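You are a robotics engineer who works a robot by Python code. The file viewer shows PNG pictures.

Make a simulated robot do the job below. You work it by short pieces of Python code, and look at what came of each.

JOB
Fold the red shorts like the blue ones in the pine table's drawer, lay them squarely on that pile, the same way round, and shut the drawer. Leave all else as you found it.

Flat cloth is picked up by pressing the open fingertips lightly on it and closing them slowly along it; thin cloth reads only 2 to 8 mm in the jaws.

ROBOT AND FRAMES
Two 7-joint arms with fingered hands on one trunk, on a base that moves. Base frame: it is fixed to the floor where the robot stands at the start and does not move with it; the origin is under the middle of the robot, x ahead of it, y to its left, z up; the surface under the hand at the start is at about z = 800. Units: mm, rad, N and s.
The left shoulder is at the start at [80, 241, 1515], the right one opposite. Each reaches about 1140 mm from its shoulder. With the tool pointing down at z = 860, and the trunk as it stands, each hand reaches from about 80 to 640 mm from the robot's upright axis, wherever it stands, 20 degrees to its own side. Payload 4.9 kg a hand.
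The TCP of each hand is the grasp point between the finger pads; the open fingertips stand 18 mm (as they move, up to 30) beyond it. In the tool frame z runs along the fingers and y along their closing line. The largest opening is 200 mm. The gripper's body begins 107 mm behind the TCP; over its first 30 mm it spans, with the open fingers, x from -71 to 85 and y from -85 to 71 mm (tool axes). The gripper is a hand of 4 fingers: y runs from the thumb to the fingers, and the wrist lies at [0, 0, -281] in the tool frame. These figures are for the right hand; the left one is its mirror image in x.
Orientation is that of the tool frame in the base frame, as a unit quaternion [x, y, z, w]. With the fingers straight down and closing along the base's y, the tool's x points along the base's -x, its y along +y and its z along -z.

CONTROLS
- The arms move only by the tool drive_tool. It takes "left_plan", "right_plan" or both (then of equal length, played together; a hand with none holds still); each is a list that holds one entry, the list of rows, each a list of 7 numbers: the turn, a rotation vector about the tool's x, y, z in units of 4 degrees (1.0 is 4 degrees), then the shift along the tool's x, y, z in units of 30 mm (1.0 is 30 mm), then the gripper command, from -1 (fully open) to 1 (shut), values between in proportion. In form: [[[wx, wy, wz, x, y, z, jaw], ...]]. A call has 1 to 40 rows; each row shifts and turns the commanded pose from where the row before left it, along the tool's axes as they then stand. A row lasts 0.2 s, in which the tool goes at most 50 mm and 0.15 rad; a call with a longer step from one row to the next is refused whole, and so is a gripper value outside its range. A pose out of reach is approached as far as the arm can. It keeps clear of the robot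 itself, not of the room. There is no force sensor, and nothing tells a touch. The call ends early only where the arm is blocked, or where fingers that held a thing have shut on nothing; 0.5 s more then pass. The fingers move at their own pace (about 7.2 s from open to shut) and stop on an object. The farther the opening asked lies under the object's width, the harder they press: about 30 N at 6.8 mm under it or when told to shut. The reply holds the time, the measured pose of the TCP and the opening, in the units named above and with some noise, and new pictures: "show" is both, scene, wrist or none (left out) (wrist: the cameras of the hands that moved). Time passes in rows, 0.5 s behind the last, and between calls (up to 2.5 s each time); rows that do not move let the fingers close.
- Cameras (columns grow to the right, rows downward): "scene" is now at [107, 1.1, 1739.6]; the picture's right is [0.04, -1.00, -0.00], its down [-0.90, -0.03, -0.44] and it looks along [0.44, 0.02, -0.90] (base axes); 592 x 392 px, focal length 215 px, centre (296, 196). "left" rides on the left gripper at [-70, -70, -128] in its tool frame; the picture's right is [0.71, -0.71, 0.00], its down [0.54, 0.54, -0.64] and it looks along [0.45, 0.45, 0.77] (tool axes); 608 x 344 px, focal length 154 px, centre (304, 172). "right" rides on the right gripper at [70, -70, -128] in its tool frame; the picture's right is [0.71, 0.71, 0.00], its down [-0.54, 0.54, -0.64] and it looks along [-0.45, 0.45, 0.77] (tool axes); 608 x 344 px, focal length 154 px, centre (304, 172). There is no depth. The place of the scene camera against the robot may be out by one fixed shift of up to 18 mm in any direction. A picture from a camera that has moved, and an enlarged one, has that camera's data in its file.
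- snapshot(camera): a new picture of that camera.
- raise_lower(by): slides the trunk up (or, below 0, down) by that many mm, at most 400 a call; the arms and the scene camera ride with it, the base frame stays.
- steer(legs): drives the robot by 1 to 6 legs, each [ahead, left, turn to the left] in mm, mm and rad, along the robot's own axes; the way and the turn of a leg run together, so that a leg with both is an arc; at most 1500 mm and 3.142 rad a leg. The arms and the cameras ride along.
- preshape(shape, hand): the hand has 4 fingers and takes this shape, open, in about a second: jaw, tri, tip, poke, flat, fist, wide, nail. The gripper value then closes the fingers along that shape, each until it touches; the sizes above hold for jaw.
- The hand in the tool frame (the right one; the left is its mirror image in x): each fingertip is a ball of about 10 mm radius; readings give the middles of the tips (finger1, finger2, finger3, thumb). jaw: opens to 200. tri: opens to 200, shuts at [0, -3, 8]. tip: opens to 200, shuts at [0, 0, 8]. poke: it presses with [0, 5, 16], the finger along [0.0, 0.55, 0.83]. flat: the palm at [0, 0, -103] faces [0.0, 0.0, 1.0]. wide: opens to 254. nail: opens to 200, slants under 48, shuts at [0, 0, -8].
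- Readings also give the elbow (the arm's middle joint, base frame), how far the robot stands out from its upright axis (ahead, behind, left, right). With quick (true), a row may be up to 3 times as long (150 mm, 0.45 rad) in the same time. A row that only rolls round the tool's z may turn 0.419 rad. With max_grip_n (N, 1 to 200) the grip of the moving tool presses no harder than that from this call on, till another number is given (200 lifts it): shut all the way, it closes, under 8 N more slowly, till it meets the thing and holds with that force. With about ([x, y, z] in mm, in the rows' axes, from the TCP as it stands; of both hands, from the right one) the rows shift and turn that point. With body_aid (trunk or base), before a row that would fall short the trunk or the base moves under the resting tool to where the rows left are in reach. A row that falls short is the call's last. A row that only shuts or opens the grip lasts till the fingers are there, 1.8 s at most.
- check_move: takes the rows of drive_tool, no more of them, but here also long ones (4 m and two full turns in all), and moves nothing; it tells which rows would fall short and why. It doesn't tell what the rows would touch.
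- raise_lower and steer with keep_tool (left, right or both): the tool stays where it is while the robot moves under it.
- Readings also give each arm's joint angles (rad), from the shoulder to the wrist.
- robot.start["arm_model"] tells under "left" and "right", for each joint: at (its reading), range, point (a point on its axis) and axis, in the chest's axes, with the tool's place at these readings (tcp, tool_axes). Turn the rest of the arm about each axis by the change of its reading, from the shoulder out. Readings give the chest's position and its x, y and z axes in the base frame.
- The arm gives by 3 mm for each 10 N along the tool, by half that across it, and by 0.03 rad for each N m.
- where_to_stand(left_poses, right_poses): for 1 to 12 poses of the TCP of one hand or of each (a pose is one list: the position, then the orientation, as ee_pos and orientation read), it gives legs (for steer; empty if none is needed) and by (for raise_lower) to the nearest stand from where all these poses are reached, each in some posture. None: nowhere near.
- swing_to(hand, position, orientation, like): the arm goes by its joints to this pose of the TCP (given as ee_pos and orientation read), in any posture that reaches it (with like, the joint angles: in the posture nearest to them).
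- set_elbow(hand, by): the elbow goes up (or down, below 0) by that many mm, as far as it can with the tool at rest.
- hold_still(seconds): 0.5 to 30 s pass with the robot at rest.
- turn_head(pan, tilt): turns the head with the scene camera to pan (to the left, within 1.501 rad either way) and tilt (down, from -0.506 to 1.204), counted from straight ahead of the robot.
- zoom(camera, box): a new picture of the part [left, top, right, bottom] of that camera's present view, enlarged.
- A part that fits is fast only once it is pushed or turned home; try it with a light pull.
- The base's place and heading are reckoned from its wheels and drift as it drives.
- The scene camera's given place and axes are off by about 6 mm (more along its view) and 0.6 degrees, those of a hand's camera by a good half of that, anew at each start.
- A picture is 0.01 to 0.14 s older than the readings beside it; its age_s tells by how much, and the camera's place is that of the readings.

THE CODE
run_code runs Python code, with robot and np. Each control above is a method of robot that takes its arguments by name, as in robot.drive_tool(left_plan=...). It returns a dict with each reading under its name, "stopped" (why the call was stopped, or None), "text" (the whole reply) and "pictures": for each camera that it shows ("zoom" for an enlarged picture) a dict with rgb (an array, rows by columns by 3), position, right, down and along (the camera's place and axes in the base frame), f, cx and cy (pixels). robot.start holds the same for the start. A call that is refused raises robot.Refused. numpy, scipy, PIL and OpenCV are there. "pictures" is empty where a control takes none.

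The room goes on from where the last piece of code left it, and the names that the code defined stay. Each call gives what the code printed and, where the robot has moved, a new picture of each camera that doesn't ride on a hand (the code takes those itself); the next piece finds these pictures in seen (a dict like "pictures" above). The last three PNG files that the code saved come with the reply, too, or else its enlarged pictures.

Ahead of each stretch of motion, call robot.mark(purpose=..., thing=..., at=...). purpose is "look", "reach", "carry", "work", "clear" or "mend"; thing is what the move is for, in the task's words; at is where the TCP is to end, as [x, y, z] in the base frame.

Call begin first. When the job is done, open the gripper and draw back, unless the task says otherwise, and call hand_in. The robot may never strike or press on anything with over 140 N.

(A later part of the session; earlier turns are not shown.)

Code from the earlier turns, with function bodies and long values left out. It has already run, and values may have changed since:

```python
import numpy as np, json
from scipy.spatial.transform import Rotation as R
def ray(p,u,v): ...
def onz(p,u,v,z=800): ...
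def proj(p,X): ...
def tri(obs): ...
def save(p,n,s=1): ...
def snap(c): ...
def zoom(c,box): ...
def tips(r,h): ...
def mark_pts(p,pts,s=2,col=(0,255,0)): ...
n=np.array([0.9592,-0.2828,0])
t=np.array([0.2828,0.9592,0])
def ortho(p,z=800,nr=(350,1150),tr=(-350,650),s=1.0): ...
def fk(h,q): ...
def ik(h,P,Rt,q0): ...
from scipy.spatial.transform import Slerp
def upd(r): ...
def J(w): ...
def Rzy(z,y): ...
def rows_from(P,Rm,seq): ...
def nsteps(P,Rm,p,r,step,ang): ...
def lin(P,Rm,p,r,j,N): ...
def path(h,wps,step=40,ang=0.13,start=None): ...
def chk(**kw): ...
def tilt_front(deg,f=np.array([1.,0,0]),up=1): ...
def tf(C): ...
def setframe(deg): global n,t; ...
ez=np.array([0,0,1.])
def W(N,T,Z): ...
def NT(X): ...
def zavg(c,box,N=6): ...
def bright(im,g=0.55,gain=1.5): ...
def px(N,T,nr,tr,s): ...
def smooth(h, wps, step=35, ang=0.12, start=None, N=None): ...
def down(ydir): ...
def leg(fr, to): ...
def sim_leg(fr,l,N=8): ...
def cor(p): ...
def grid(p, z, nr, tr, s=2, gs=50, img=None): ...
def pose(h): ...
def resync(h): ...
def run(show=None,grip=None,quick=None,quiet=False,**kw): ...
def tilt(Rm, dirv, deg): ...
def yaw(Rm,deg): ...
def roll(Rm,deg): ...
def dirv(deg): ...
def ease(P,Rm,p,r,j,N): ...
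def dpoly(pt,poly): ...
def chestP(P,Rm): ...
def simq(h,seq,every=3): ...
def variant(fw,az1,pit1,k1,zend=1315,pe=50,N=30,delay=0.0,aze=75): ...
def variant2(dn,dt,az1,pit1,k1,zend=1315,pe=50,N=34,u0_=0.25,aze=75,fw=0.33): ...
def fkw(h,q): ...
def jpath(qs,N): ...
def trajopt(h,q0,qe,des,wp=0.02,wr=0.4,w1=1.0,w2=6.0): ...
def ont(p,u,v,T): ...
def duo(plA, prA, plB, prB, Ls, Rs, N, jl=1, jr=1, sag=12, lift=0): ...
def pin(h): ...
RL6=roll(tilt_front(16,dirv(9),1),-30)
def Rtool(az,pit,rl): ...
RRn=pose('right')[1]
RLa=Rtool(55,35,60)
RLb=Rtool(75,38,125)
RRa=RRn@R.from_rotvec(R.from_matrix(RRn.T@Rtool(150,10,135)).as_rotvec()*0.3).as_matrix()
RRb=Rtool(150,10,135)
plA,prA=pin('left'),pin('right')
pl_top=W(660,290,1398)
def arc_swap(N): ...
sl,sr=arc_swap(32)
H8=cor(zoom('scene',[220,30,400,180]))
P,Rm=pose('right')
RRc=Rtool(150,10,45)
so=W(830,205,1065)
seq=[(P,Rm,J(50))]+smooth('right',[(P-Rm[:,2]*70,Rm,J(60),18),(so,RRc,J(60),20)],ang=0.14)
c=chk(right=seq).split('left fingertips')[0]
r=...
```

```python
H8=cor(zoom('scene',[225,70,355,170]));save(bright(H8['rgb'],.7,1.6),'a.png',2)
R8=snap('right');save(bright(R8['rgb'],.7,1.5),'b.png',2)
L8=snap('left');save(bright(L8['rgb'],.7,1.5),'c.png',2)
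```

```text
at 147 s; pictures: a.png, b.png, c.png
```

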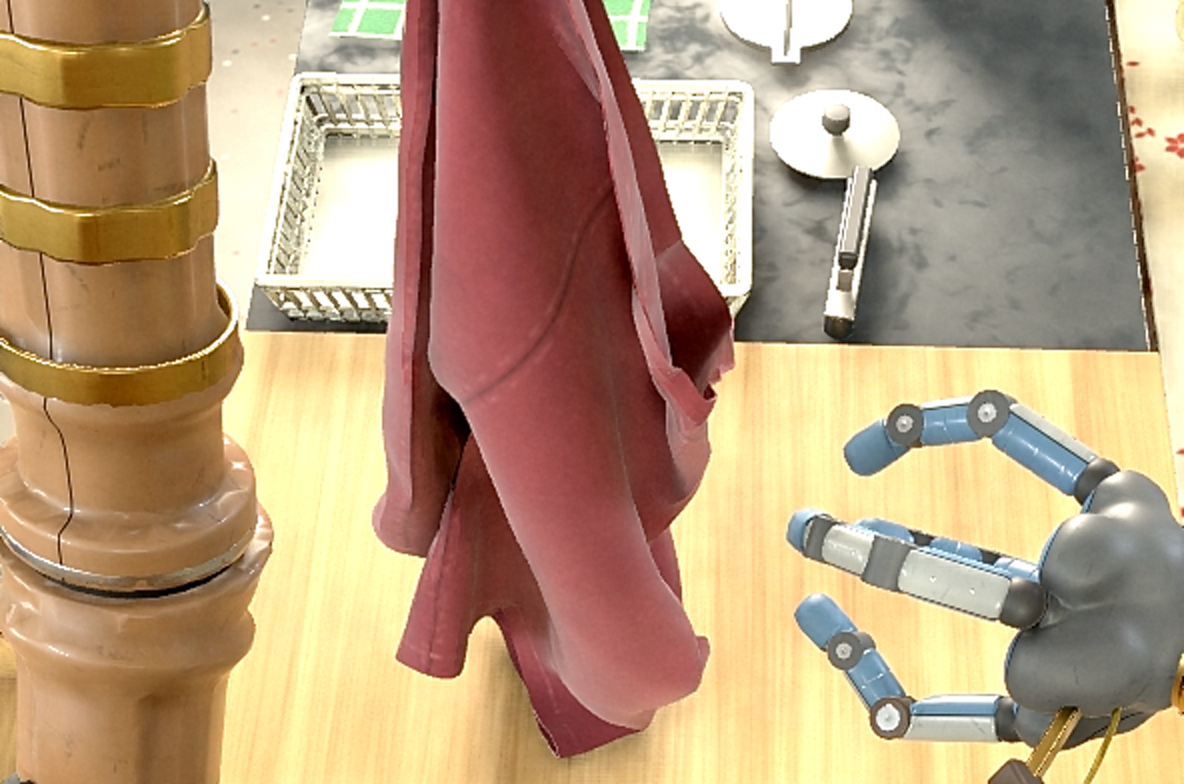

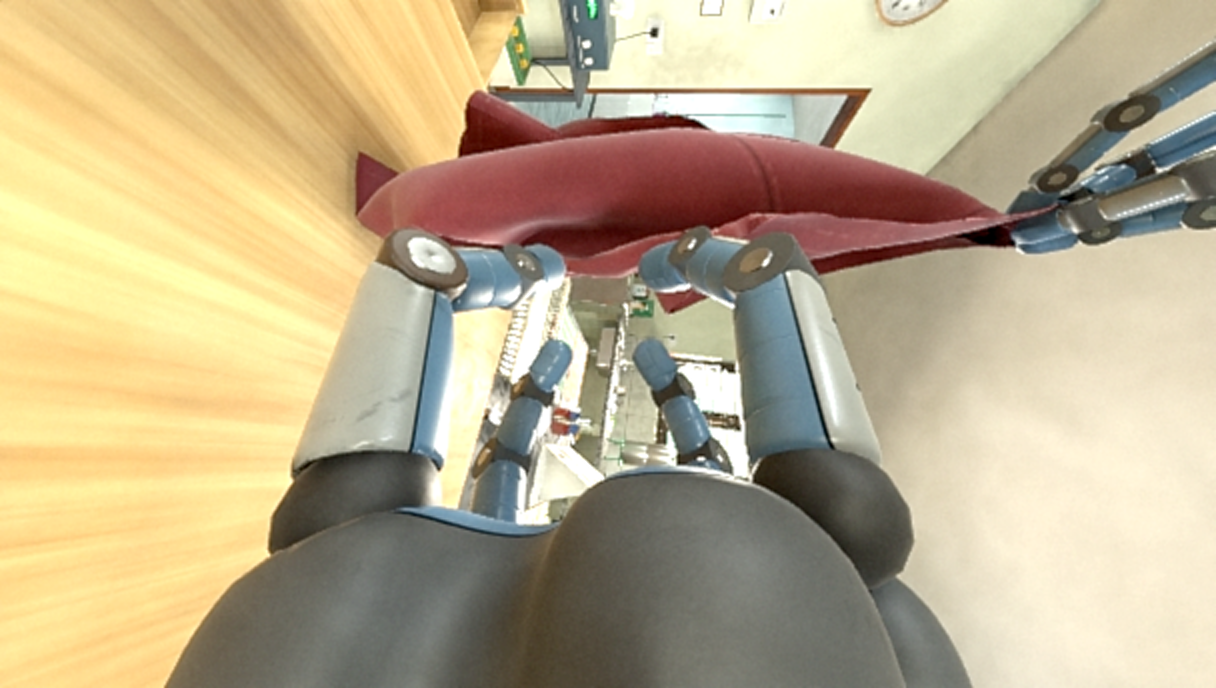

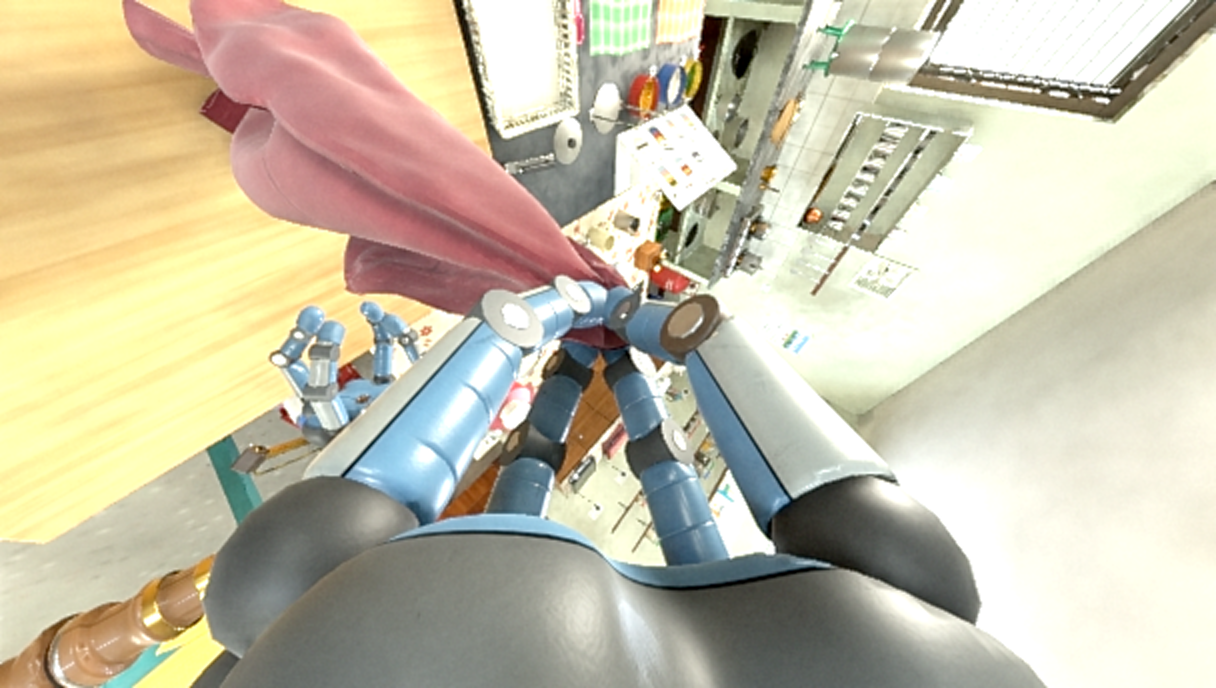

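```python
H9=cor(zavg('scene',[280,88,330,140],3));save(bright(H9['rgb'],.7,1.7),'a.png',2)
R9=zavg('right',[245,80,405,170],3);save(bright(R9['rgb'],.6,1.7),'b.png',2)
L9=zavg('left',[150,95,270,170],3);save(bright(L9['rgb'],.7,1.6),'c.png',2)
print(NT(R9['position']),NT(L9['position']))
```

```text
[ 888.47   55.59 1088.1 ] [ 537.68  201.51 1467.8 ]
at 147 s; pictures: a.png, b.png, c.png
```

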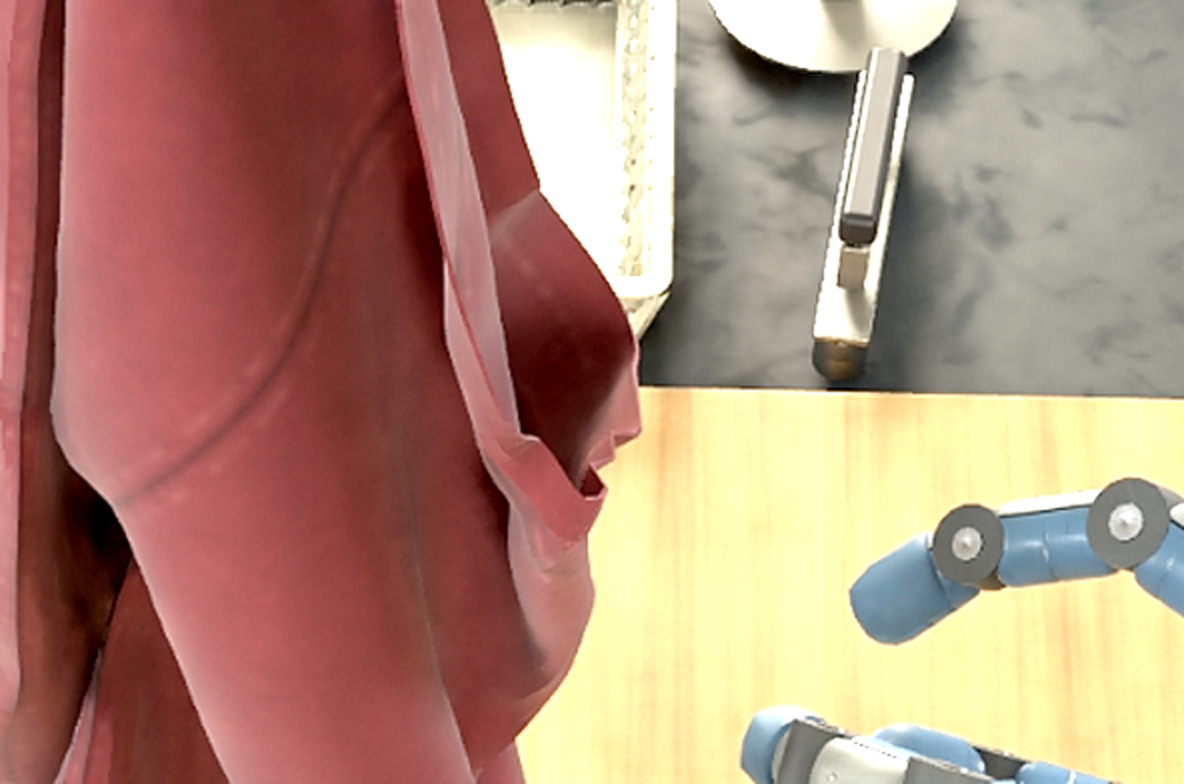

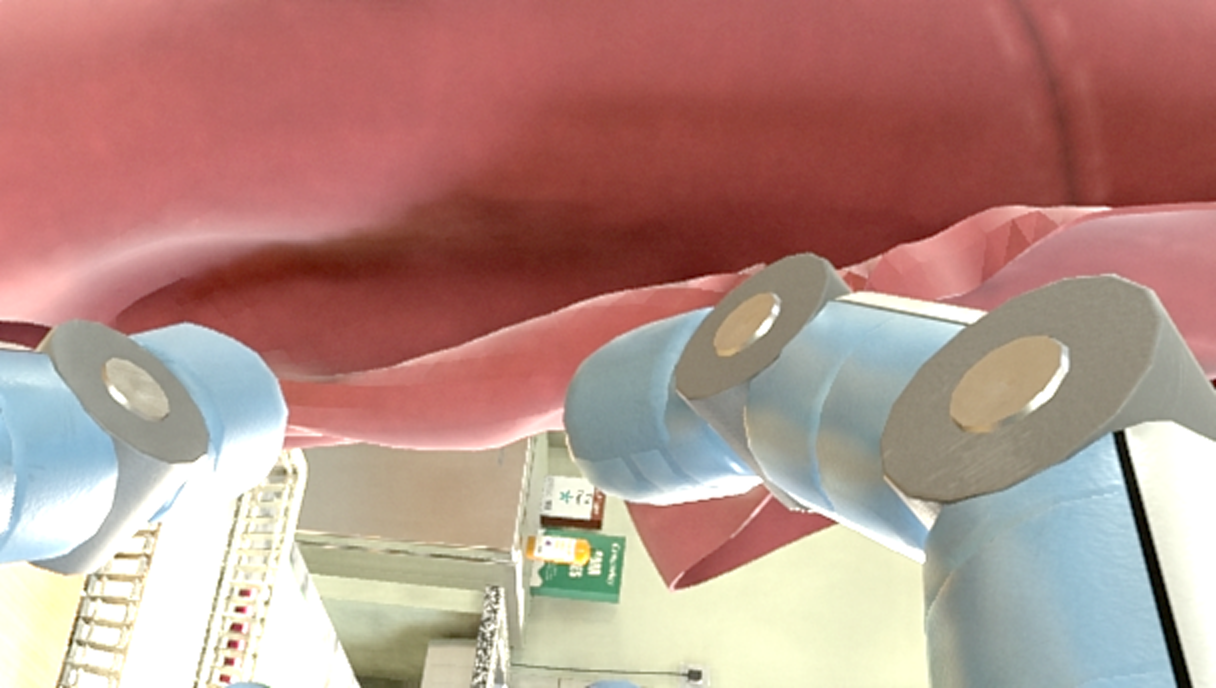

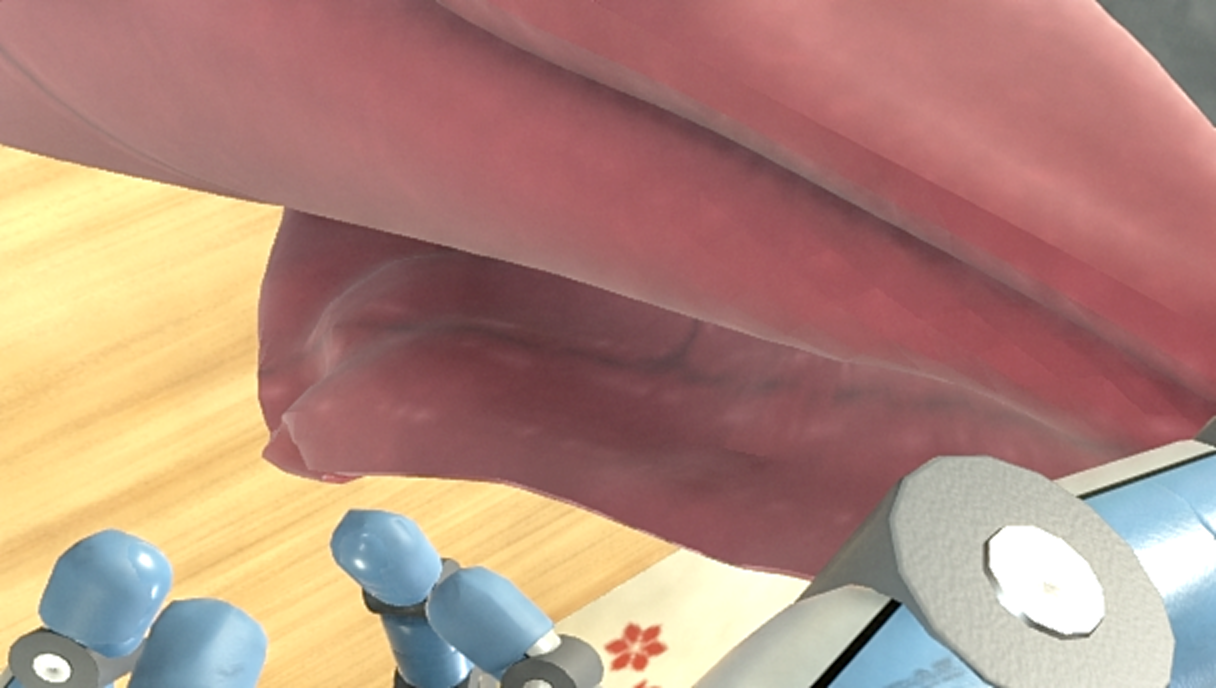

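```python
RLc=Rtool(42,38,150)
pl=W(660,265,1402)
seq=ease(*pose('left'),pl-RLc[:,2]*6,RLc,1,12)
c=chk(left=seq).split('left fingertips')[0];print(c);simq('left',seq,6)
robot.mark(purpose='work',thing='red shorts',at=seq[-1][0].tolist())
if c.startswith('every'): r=run(left=seq)
```

```text
every row is in reach

0 [-0.1   0.68 -0.12  2.16  0.13 -1.91 -2.16] 0.0
6 [ 0.01  0.68 -0.09  2.14  0.5  -1.9  -2.57] 0.0
11 [ 0.08  0.72 -0.09  2.06  0.74 -1.94 -2.87] 0.0
left NT [ 658.08  259.86 1406.1 ] err [ 1.59 -1.98  0.41] rot err 0.005 w 0.0 q [0.344, 0.768, -0.407, 2.082, 0.883, -1.81, -2.709]
t 150.8 rows 12
at 151 s; pictures: scene
```

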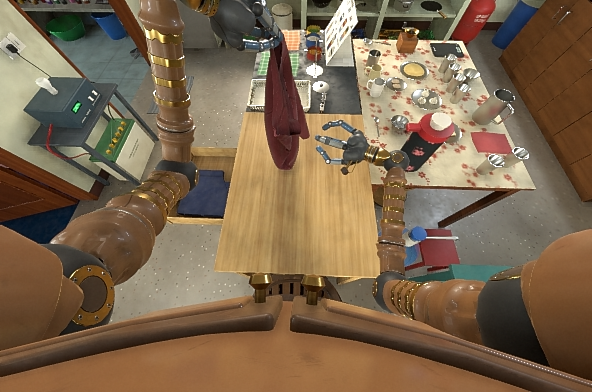

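```python
H9=cor(zavg('scene',[262,85,332,150],2));save(bright(H9['rgb'],.7,1.7),'a.png',2)
R9=zavg('right',[235,50,415,170],2);save(bright(R9['rgb'],.6,1.7),'b.png',2)
L9=snap('left');save(bright(L9['rgb'],.7,1.6),'c.png',2)
```

```text
at 155 s; pictures: a.png, b.png, c.png
```

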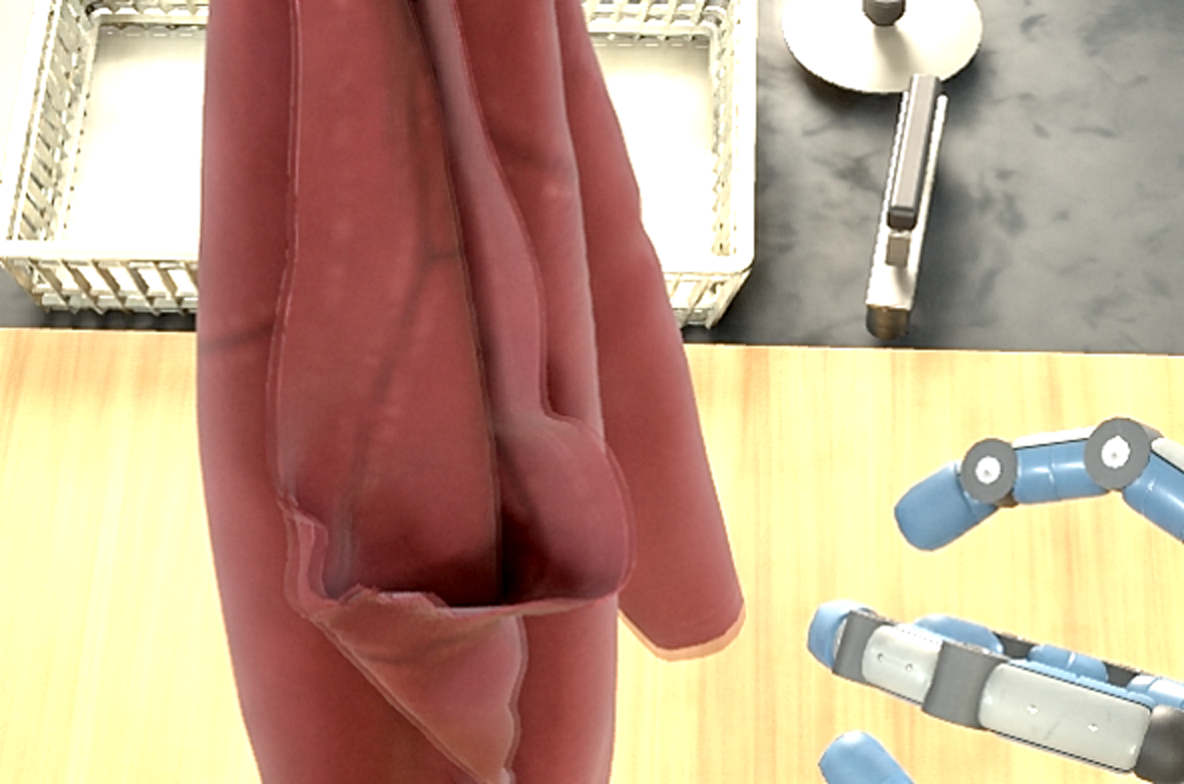

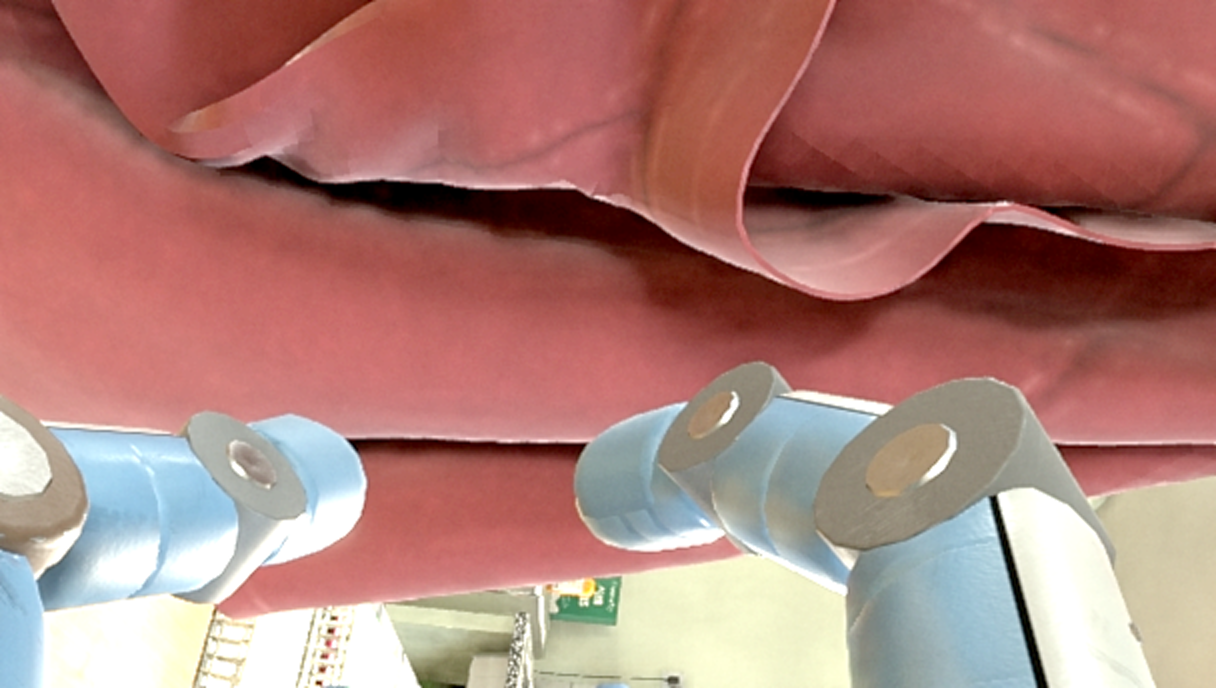

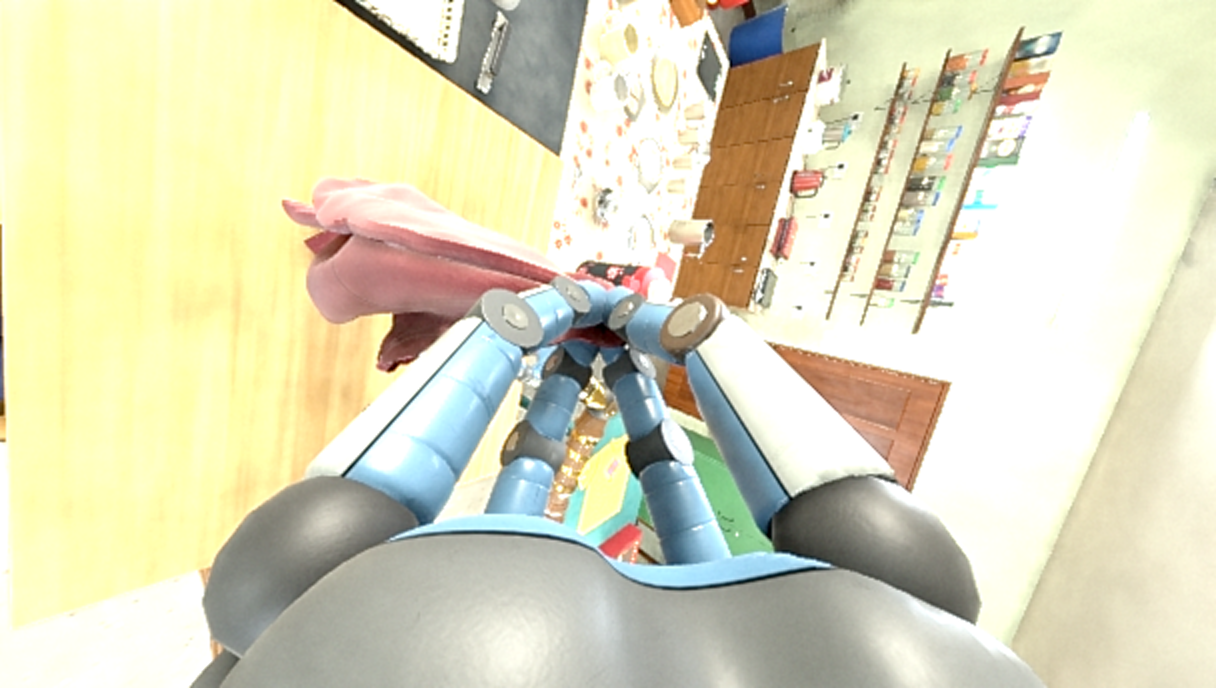

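```python
H9=cor(zavg('scene',[272,112,322,152],3));save(bright(H9['rgb'],.7,1.7),'a.png',2)
R9=zavg('right',[250,10,400,115],3);save(bright(R9['rgb'],.6,1.7),'b.png',2)
L9=zavg('left',[165,140,255,200],3);save(bright(L9['rgb'],.6,1.7),'c.png',2)
```

```text
at 155 s; pictures: a.png, b.png, c.png
```

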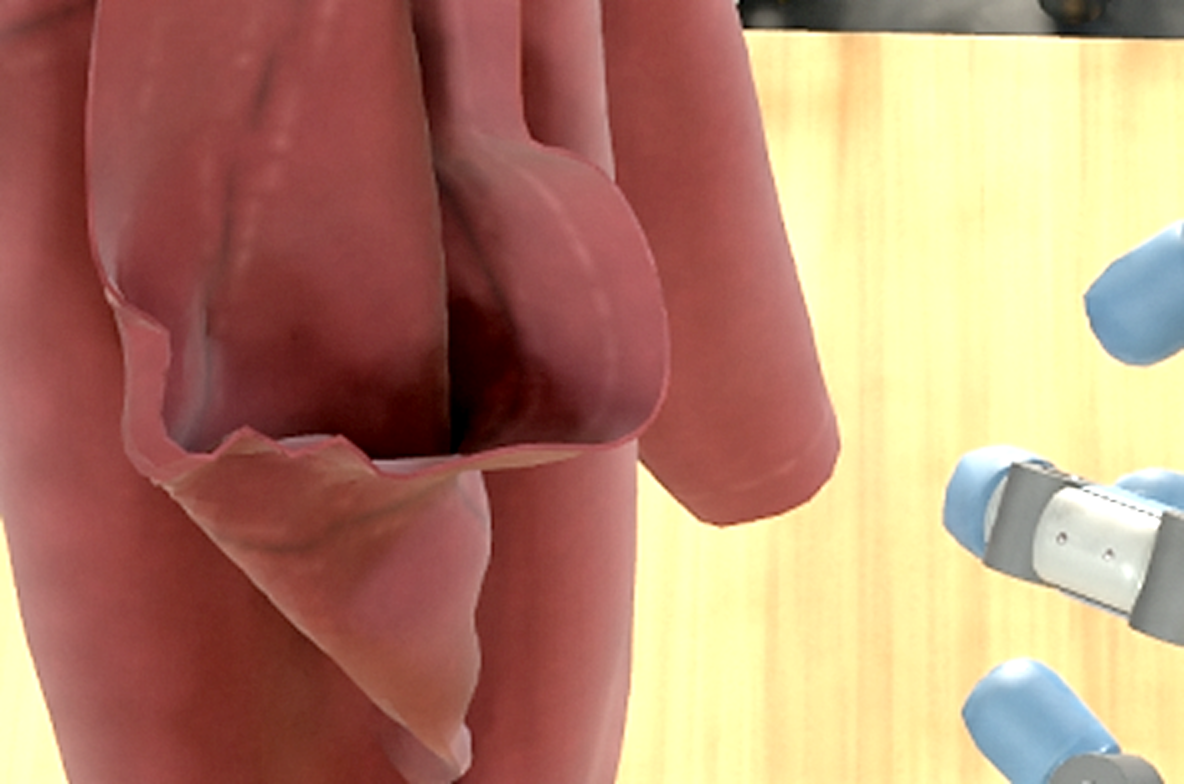

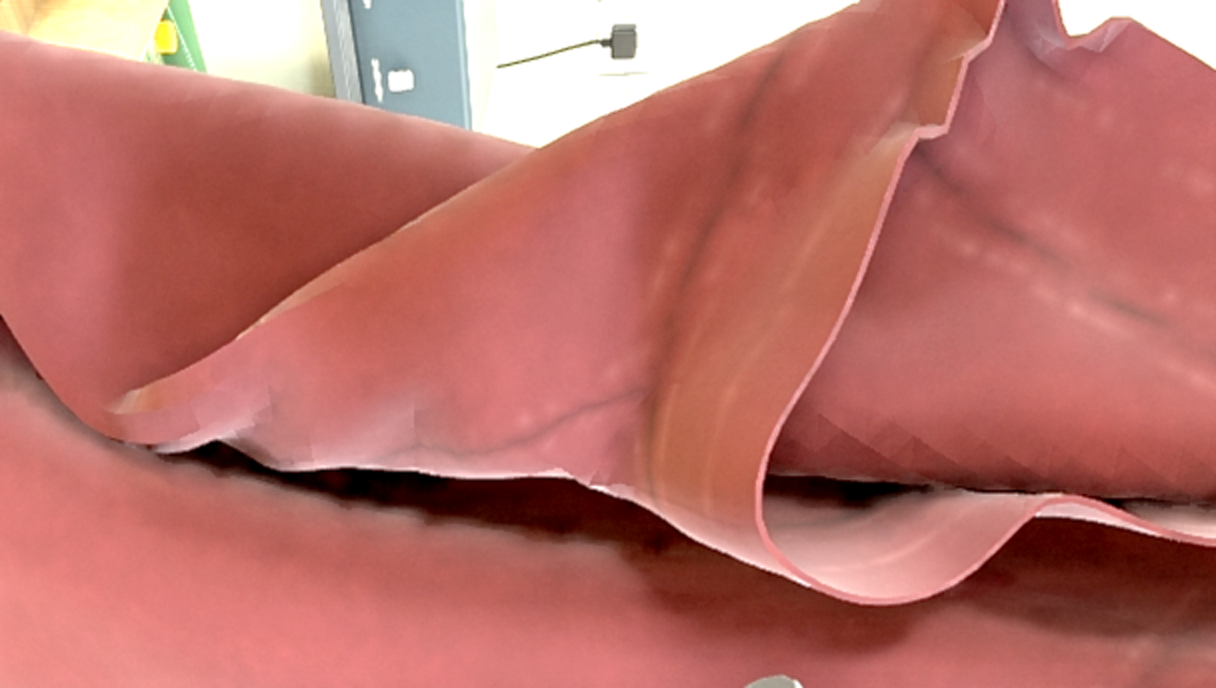

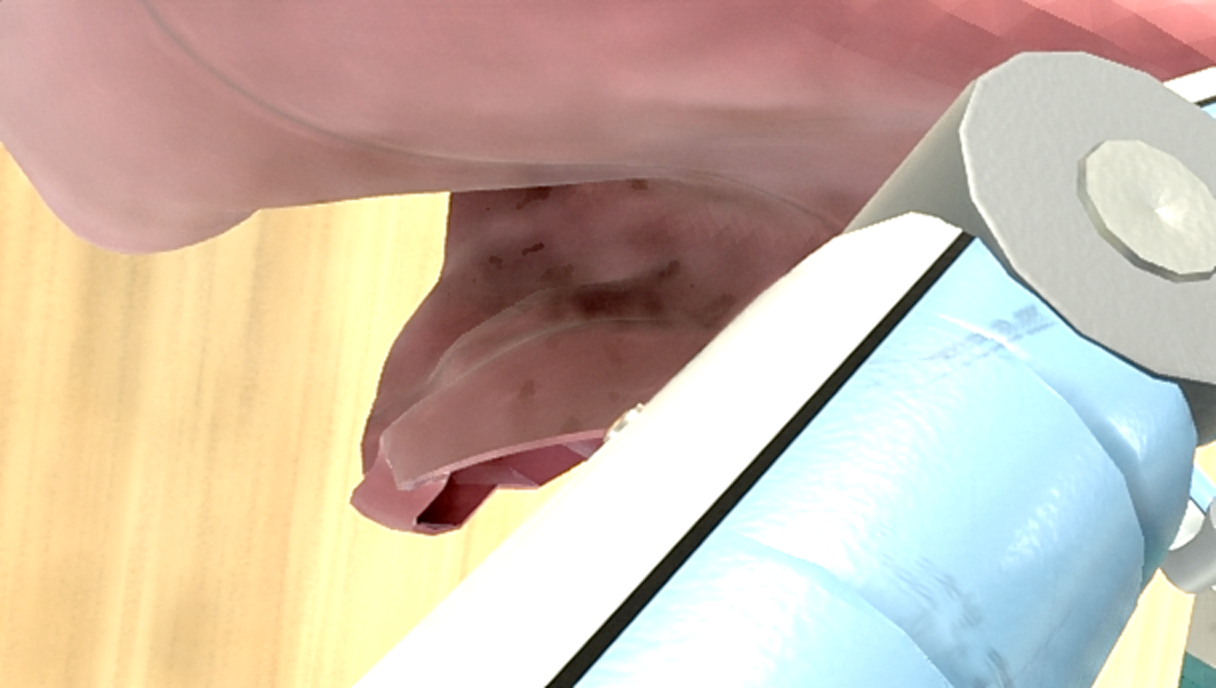

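```python
Hp=[(245,428),(290,450),(340,437),(378,471),(450,467),(520,448),(610,444),(645,428),(665,390),(668,330),(650,255),(612,185),(570,155),(530,140),(522,100),(520,0)]
Ed=[]
for u,v in [(947,128),(915,137),(880,225),(850,300),(815,365),(785,415),(763,475),(762,525),(790,570),(840,597),(900,601),(960,575),(1010,530),(1060,497),(1200,535)]:
    o,d=ray(R9,u/2,v/2);ss=np.arange(150,340,.5)
    e=[dpoly(proj(H9,o+s*d),Hp)**2 for s in ss];s=ss[np.argmin(e)]
    X=o+s*d;Ed.append(X);print((u,v),NT(X).round(),round(np.sqrt(min(e)),1),(proj(H9,X)*2).round(),'to left pinch',round(np.linalg.norm(X-pin('left'))))
o,d=ray(R9,648/2,392/2)
for s in range(210,290,10): X=o+s*d;print('junction?',NT(X).round(),(proj(H9,X)*2).round(),[round(np.linalg.norm(X-e)) for e in Ed[3:10]])
print(tri([(H9,378/2,471/2),(R9,915/2,137/2)]))
```

```text
(947, 128) [ 670.  168. 1127.] 0.3 [316. 444.] to left pinch 292
(915, 137) [ 667.  171. 1123.] 0.2 [301. 447.] to left pinch 295
(880, 225) [ 689.  171. 1117.] 0.3 [422. 468.] to left pinch 301
(850, 300) [ 700.  176. 1114.] 0.1 [479. 459.] to left pinch 304
(815, 365) [ 707.  183. 1110.] 0.0 [517. 449.] to left pinch 307
(785, 415) [ 713.  187. 1106.] 0.3 [552. 446.] to left pinch 310
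(763, 475) [ 724.  191. 1104.] 0.2 [607. 444.] to left pinch 314
(762, 525) [ 731.  195. 1105.] 0.0 [646. 426.] to left pinch 314
(790, 570) [ 734.  201. 1111.] 0.5 [665. 378.] to left pinch 307
(840, 597) [ 734.  207. 1121.] 0.3 [664. 315.] to left pinch 296
(900, 601) [ 731.  210. 1133.] 0.1 [651. 258.] to left pinch 284
(960, 575) [ 730.  204. 1142.] 0.0 [646. 248.] to left pinch 276
(1010, 530) [ 732.  192. 1146.] 0.2 [657. 282.] to left pinch 276
(1060, 497) [ 733.  185. 1150.] 0.1 [659. 292.] to left pinch 274
(1200, 535) [ 707.  214. 1190.] 0.2 [520.   4.] to left pinch 223
junction? [ 719.  180. 1082.] [579. 561.] [37, 31, 26, 25, 30, 39, 50]
junction? [ 711.  186. 1082.] [539. 538.] [35, 29, 25, 26, 32, 41, 51]
junction? [ 702.  192. 1081.] [500. 514.] [36, 30, 27, 31, 37, 44, 53]
junction? [ 694.  198. 1081.] [461. 491.] [40, 35, 33, 38, 44, 50, 57]
junction? [ 686.  204. 1081.] [422. 467.] [45, 41, 40, 46, 51, 57, 62]
junction? [ 678.  209. 1081.] [383. 444.] [52, 49, 49, 54, 60, 64, 69]
junction? [ 670.  215. 1080.] [345. 421.] [59, 57, 57, 63, 69, 73, 76]
junction? [ 662.  221. 1080.] [307. 399.] [68, 66, 67, 73, 78, 81, 84]
(array([ 699.24,  -41.57, 1121.52]), [array([-1.7,  3.7]), array([1.7, 5.2])])
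at 155 s; pictures: none, as the robot has not moved
```

```python
RR7=Rtool(130,34,48)
G8=W(707,189,1099)
so=G8-RR7[:,2]*45+ez*12
robot.mark(purpose='reach',thing='red shorts (waistband at the other side seam)',at=G8.tolist())
seq=smooth('right',[(W(790,140,1135),Rtool(138,27,47),J(38),20),(so,RR7,J(38),14)])
c=chk(right=seq).split('left fingertips')[0];print(len(seq),c)
if c.startswith('every'): r=run(right=seq)
H9=cor(zavg('scene',[265,112,335,162],2));save(bright(H9['rgb'],.7,1.7),'a.png',2)
R9=zavg('right',[215,70,395,190],2);save(bright(R9['rgb'],.6,1.7),'b.png',2)
```

```text
10 every row is in reach
right fingertips at the last pose, as now bent (base frame): [[712.0, -49.0, 1156.0], [764.0, -30.0, 1154.0], [774.0, -59.0, 1107.0], [721.0, -79.0, 1110.0]]
right NT [ 730.86  161.02 1136.8 ] err [-0.12  0.6   0.64] rot err 0.007 w 37.6 q [1.203, -0.012, -1.454, 2.253, 0.368, -1.339, 0.471]
t 158.6 rows 10
at 160 s; pictures: scene, a.png, b.png
```

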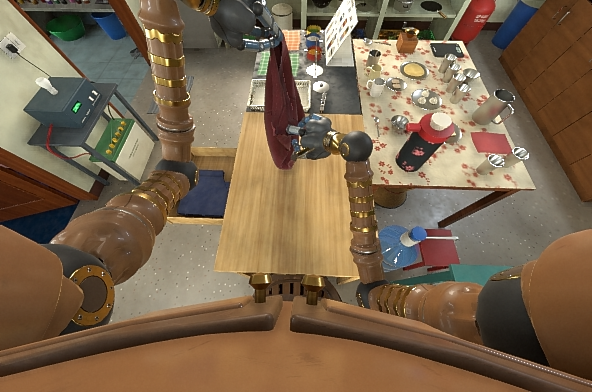

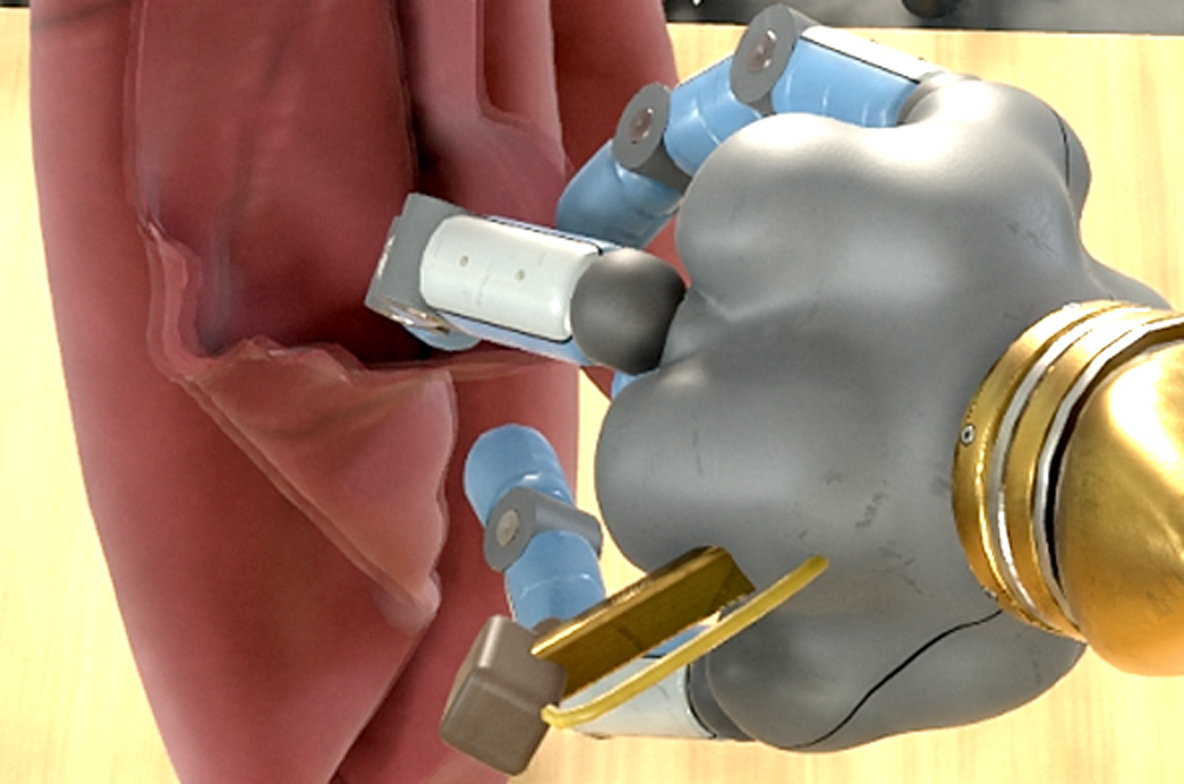

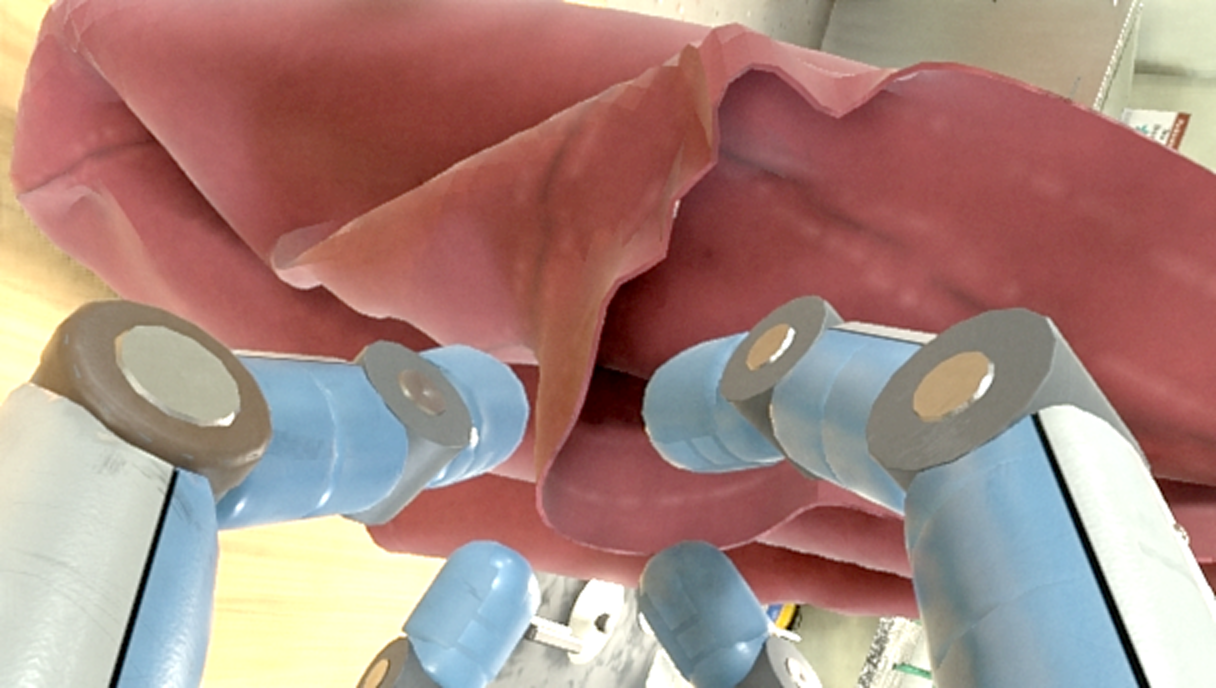

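```python
R9=zoom('right',[215,70,395,190]);save(mark_pts(dict(R9,rgb=bright(R9['rgb'],.6,1.7)),Ed[:11]+[W(698,195,1081)]),'a.png')
G8=W(705,188,1099)
seq=smooth('right',[(G8-RR7[:,2]*20+ez*8,RR7,J(34),10),(G8,RR7,J(34),8)])
r=run(right=seq)
H9=cor(zoom('scene',[265,112,335,162]));save(bright(H9['rgb'],.7,1.7),'b.png',2)
R9=zoom('right',[215,70,395,190]);save(bright(R9['rgb'],.6,1.7),'c.png',2)
```

```text
right NT [ 704.39  188.06 1099.3 ] err [-0.61  0.06  0.3 ] rot err 0.007 w 33.8 q [1.056, 0.136, -1.442, 2.122, 0.36, -1.173, 0.623]
t 162.0 rows 6
at 163 s; pictures: scene, a.png, b.png, c.png
```

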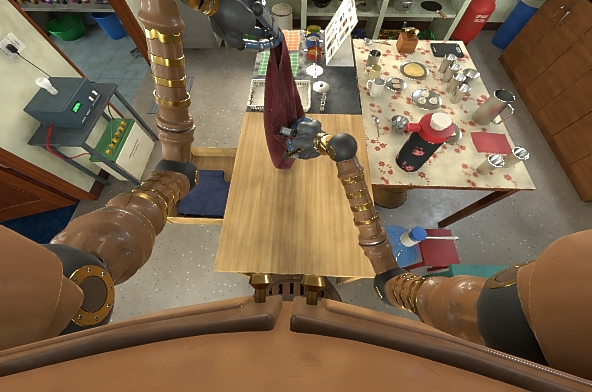

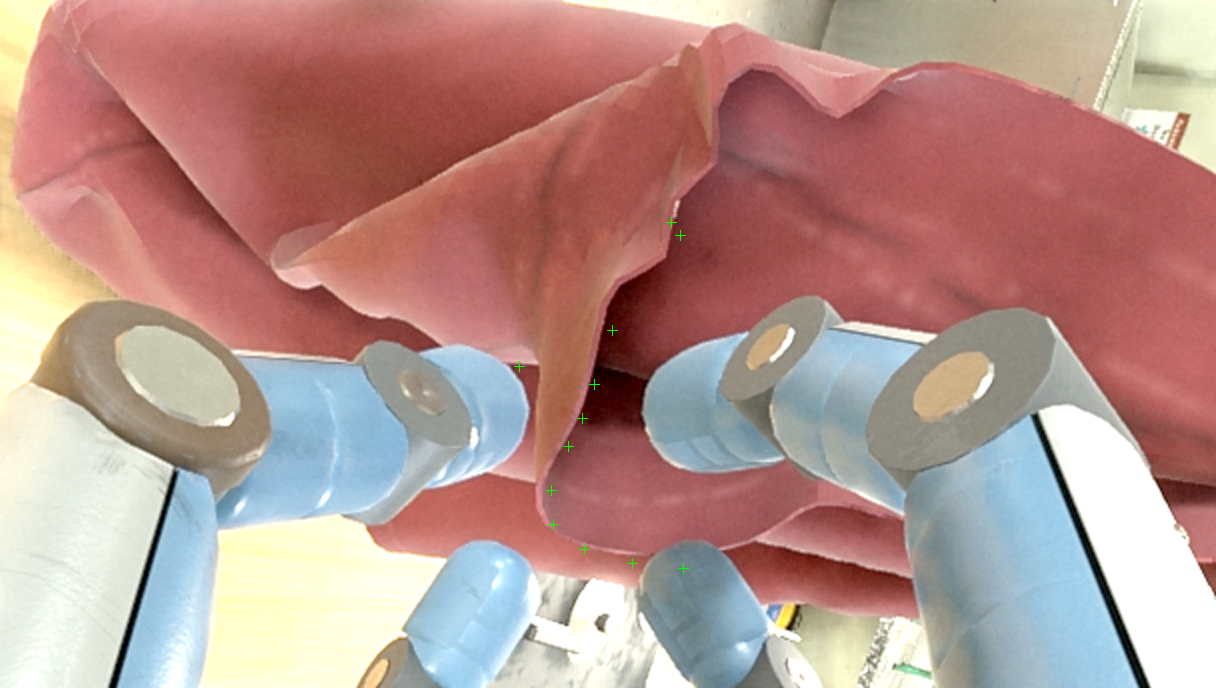

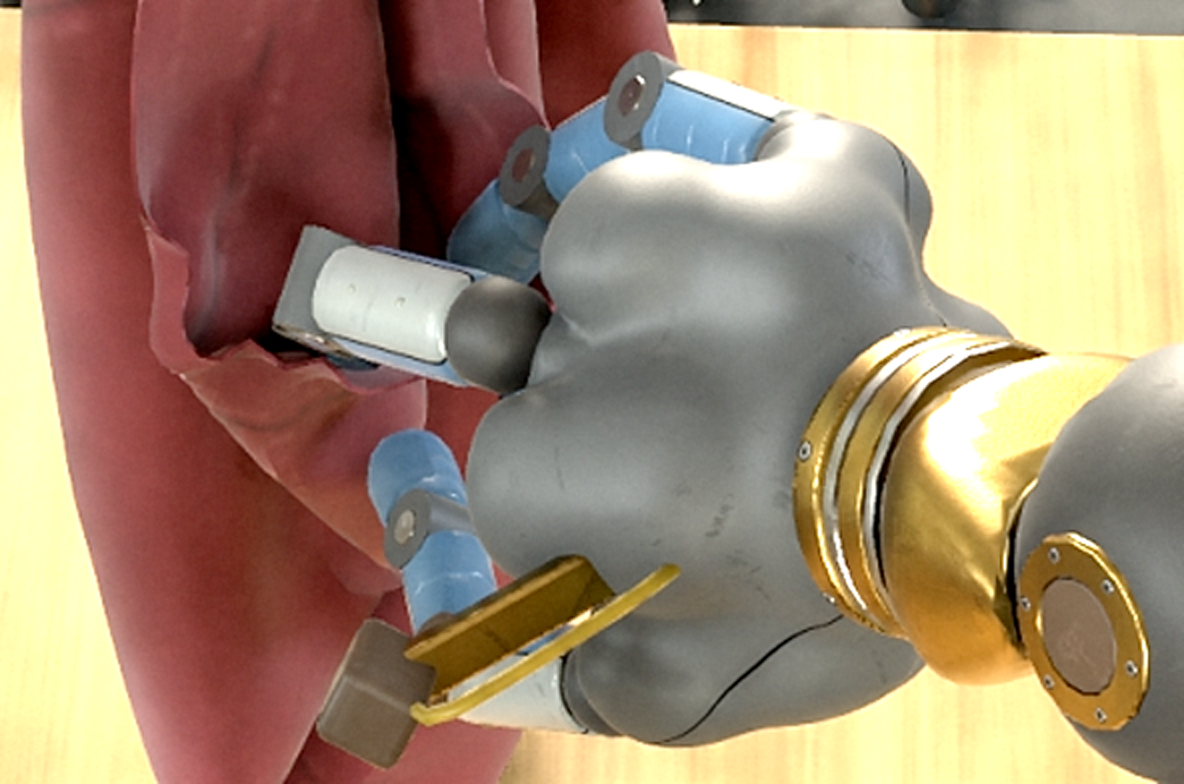

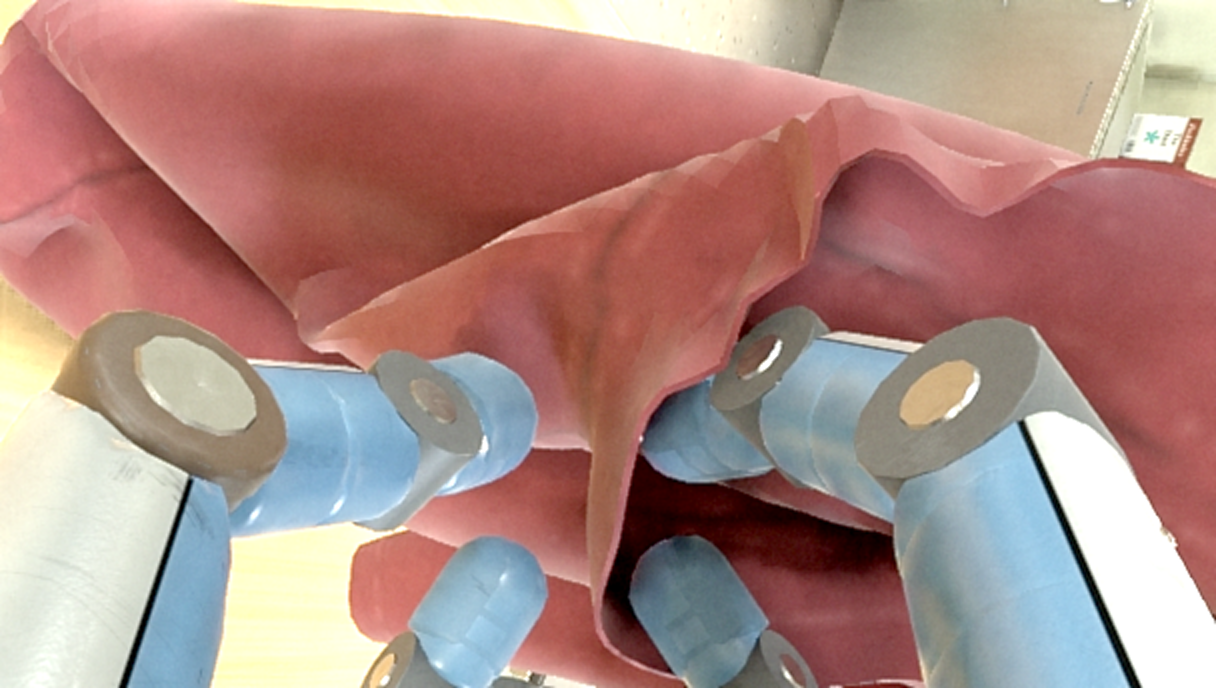

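```python
G9=G8+RR7[:,2]*2-ez*2
r=run(right=[(G9,RR7,J(26)),(G9,RR7,1.0),(G9,RR7,1.0)],grip=20);print(r['right_fingertips'])
R9=zoom('right',[215,70,395,190]);save(bright(R9['rgb'],.6,1.7),'a.png',2)
RLs=Rtool(80,45,135);RRs=Rtool(100,45,-45)
plB=W(563,310,1315);prB=W(921,310,1315)
print(np.linalg.norm(pin('left')-pin('right')))
sl,sr=duo(pin('left'),pin('right'),plB,prB,([0,1],[pose('left')[1],RLs]),([0,.5,1],[RR7,Rtool(122,38,0),RRs]),22,sag=8,lift=10)
print(chk(left=sl,right=sr).split('left fingertips')[0]);simq('left',sl,7);simq('right',sr,7)
```

```text
right NT [ 703.79  189.03 1096.  ] err [-0.15 -0.24  0.12] rot err 0.007 w 0.0 q [1.059, 0.131, -1.443, 2.114, 0.36, -1.166, 0.616]
t 165.1 rows 3
[[10.7, 4.6, 11.0], [1.4, 13.2, 11.7], [-9.0, 0.8, 12.8], [-0.3, -8.7, 10.3]]
320.32133680554745
every row is in reach

0 [ 0.34  0.77 -0.4   2.07  0.87 -1.8  -2.71] 0.0
7 [ 0.36  0.79 -0.39  2.08  0.74 -1.85 -2.53] 0.0
14 [ 0.35  0.72 -0.42  2.1   0.49 -1.87 -2.32] 0.0
21 [ 0.32  0.65 -0.47  2.08  0.28 -1.85 -2.16] 0.0
0 [ 1.04  0.17 -1.43  2.11  0.38 -1.17  0.61] 0.0
7 [ 1.04  0.47 -1.41  2.16  0.51 -1.24  0.36] 0.0
14 [ 0.95  0.88 -1.3   2.15  0.65 -1.39  0.13] 0.0
21 [ 0.87  1.13 -1.24  2.08  0.72 -1.51 -0.01] 0.0
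at 166 s; pictures: scene, a.png
```

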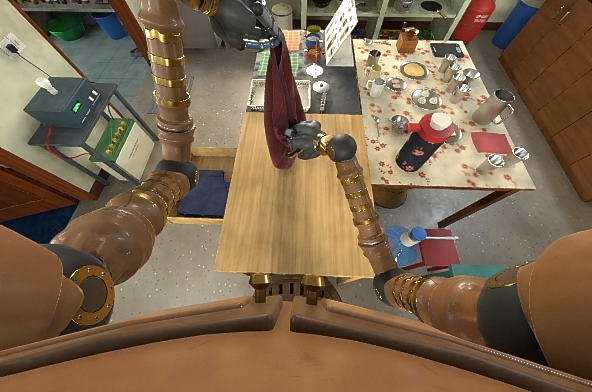

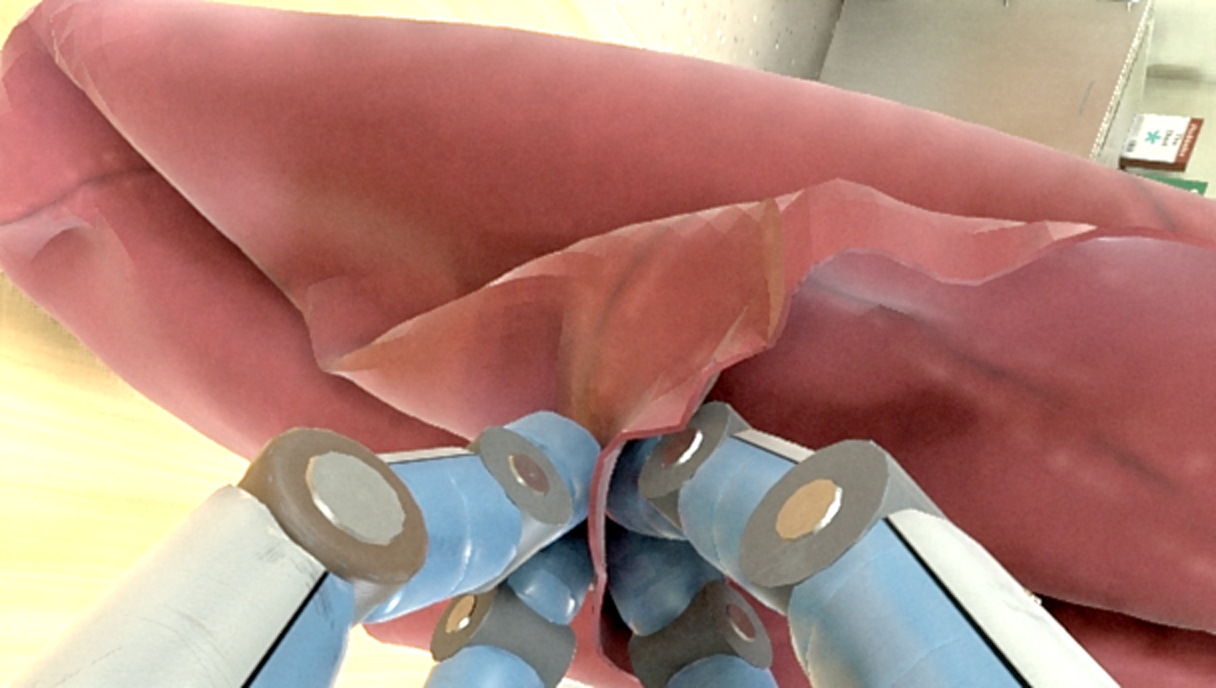

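```python
plB=W(568,310,1315);prB=W(916,310,1315)
sl,sr=duo(pin('left'),pin('right'),plB,prB,([0,1],[pose('left')[1],RLs]),([0,.5,1],[RR7,Rtool(122,38,0),RRs]),22,sag=8,lift=10)
robot.mark(purpose='work',thing='red shorts',at=sr[-1][0].tolist())
r=run(left=sl,right=sr);print(r['left_fingertips'],r['right_fingertips'])
```

```text
left NT [ 569.79  304.08 1320.5 ] err [ 2.53 -1.74  1.26] rot err 0.003 w 0.0 q [0.483, 0.717, -0.684, 2.103, 0.382, -1.819, -2.012]
right NT [ 917.18  305.09 1319.4 ] err [ 0.44 -0.73  0.16] rot err 0.003 w 0.0 q [0.857, 1.136, -1.244, 2.101, 0.712, -1.525, 0.007]
t 171.0 rows 22
[[-10.9, -1.0, 10.1], [-0.7, 10.9, 12.2], [10.2, 4.1, 12.4], [-0.3, -8.1, 9.7]] [[12.3, 4.2, 10.6], [1.4, 13.2, 11.7], [-9.0, 0.8, 12.8], [0.0, -8.8, 8.7]]
at 171 s; pictures: scene
```

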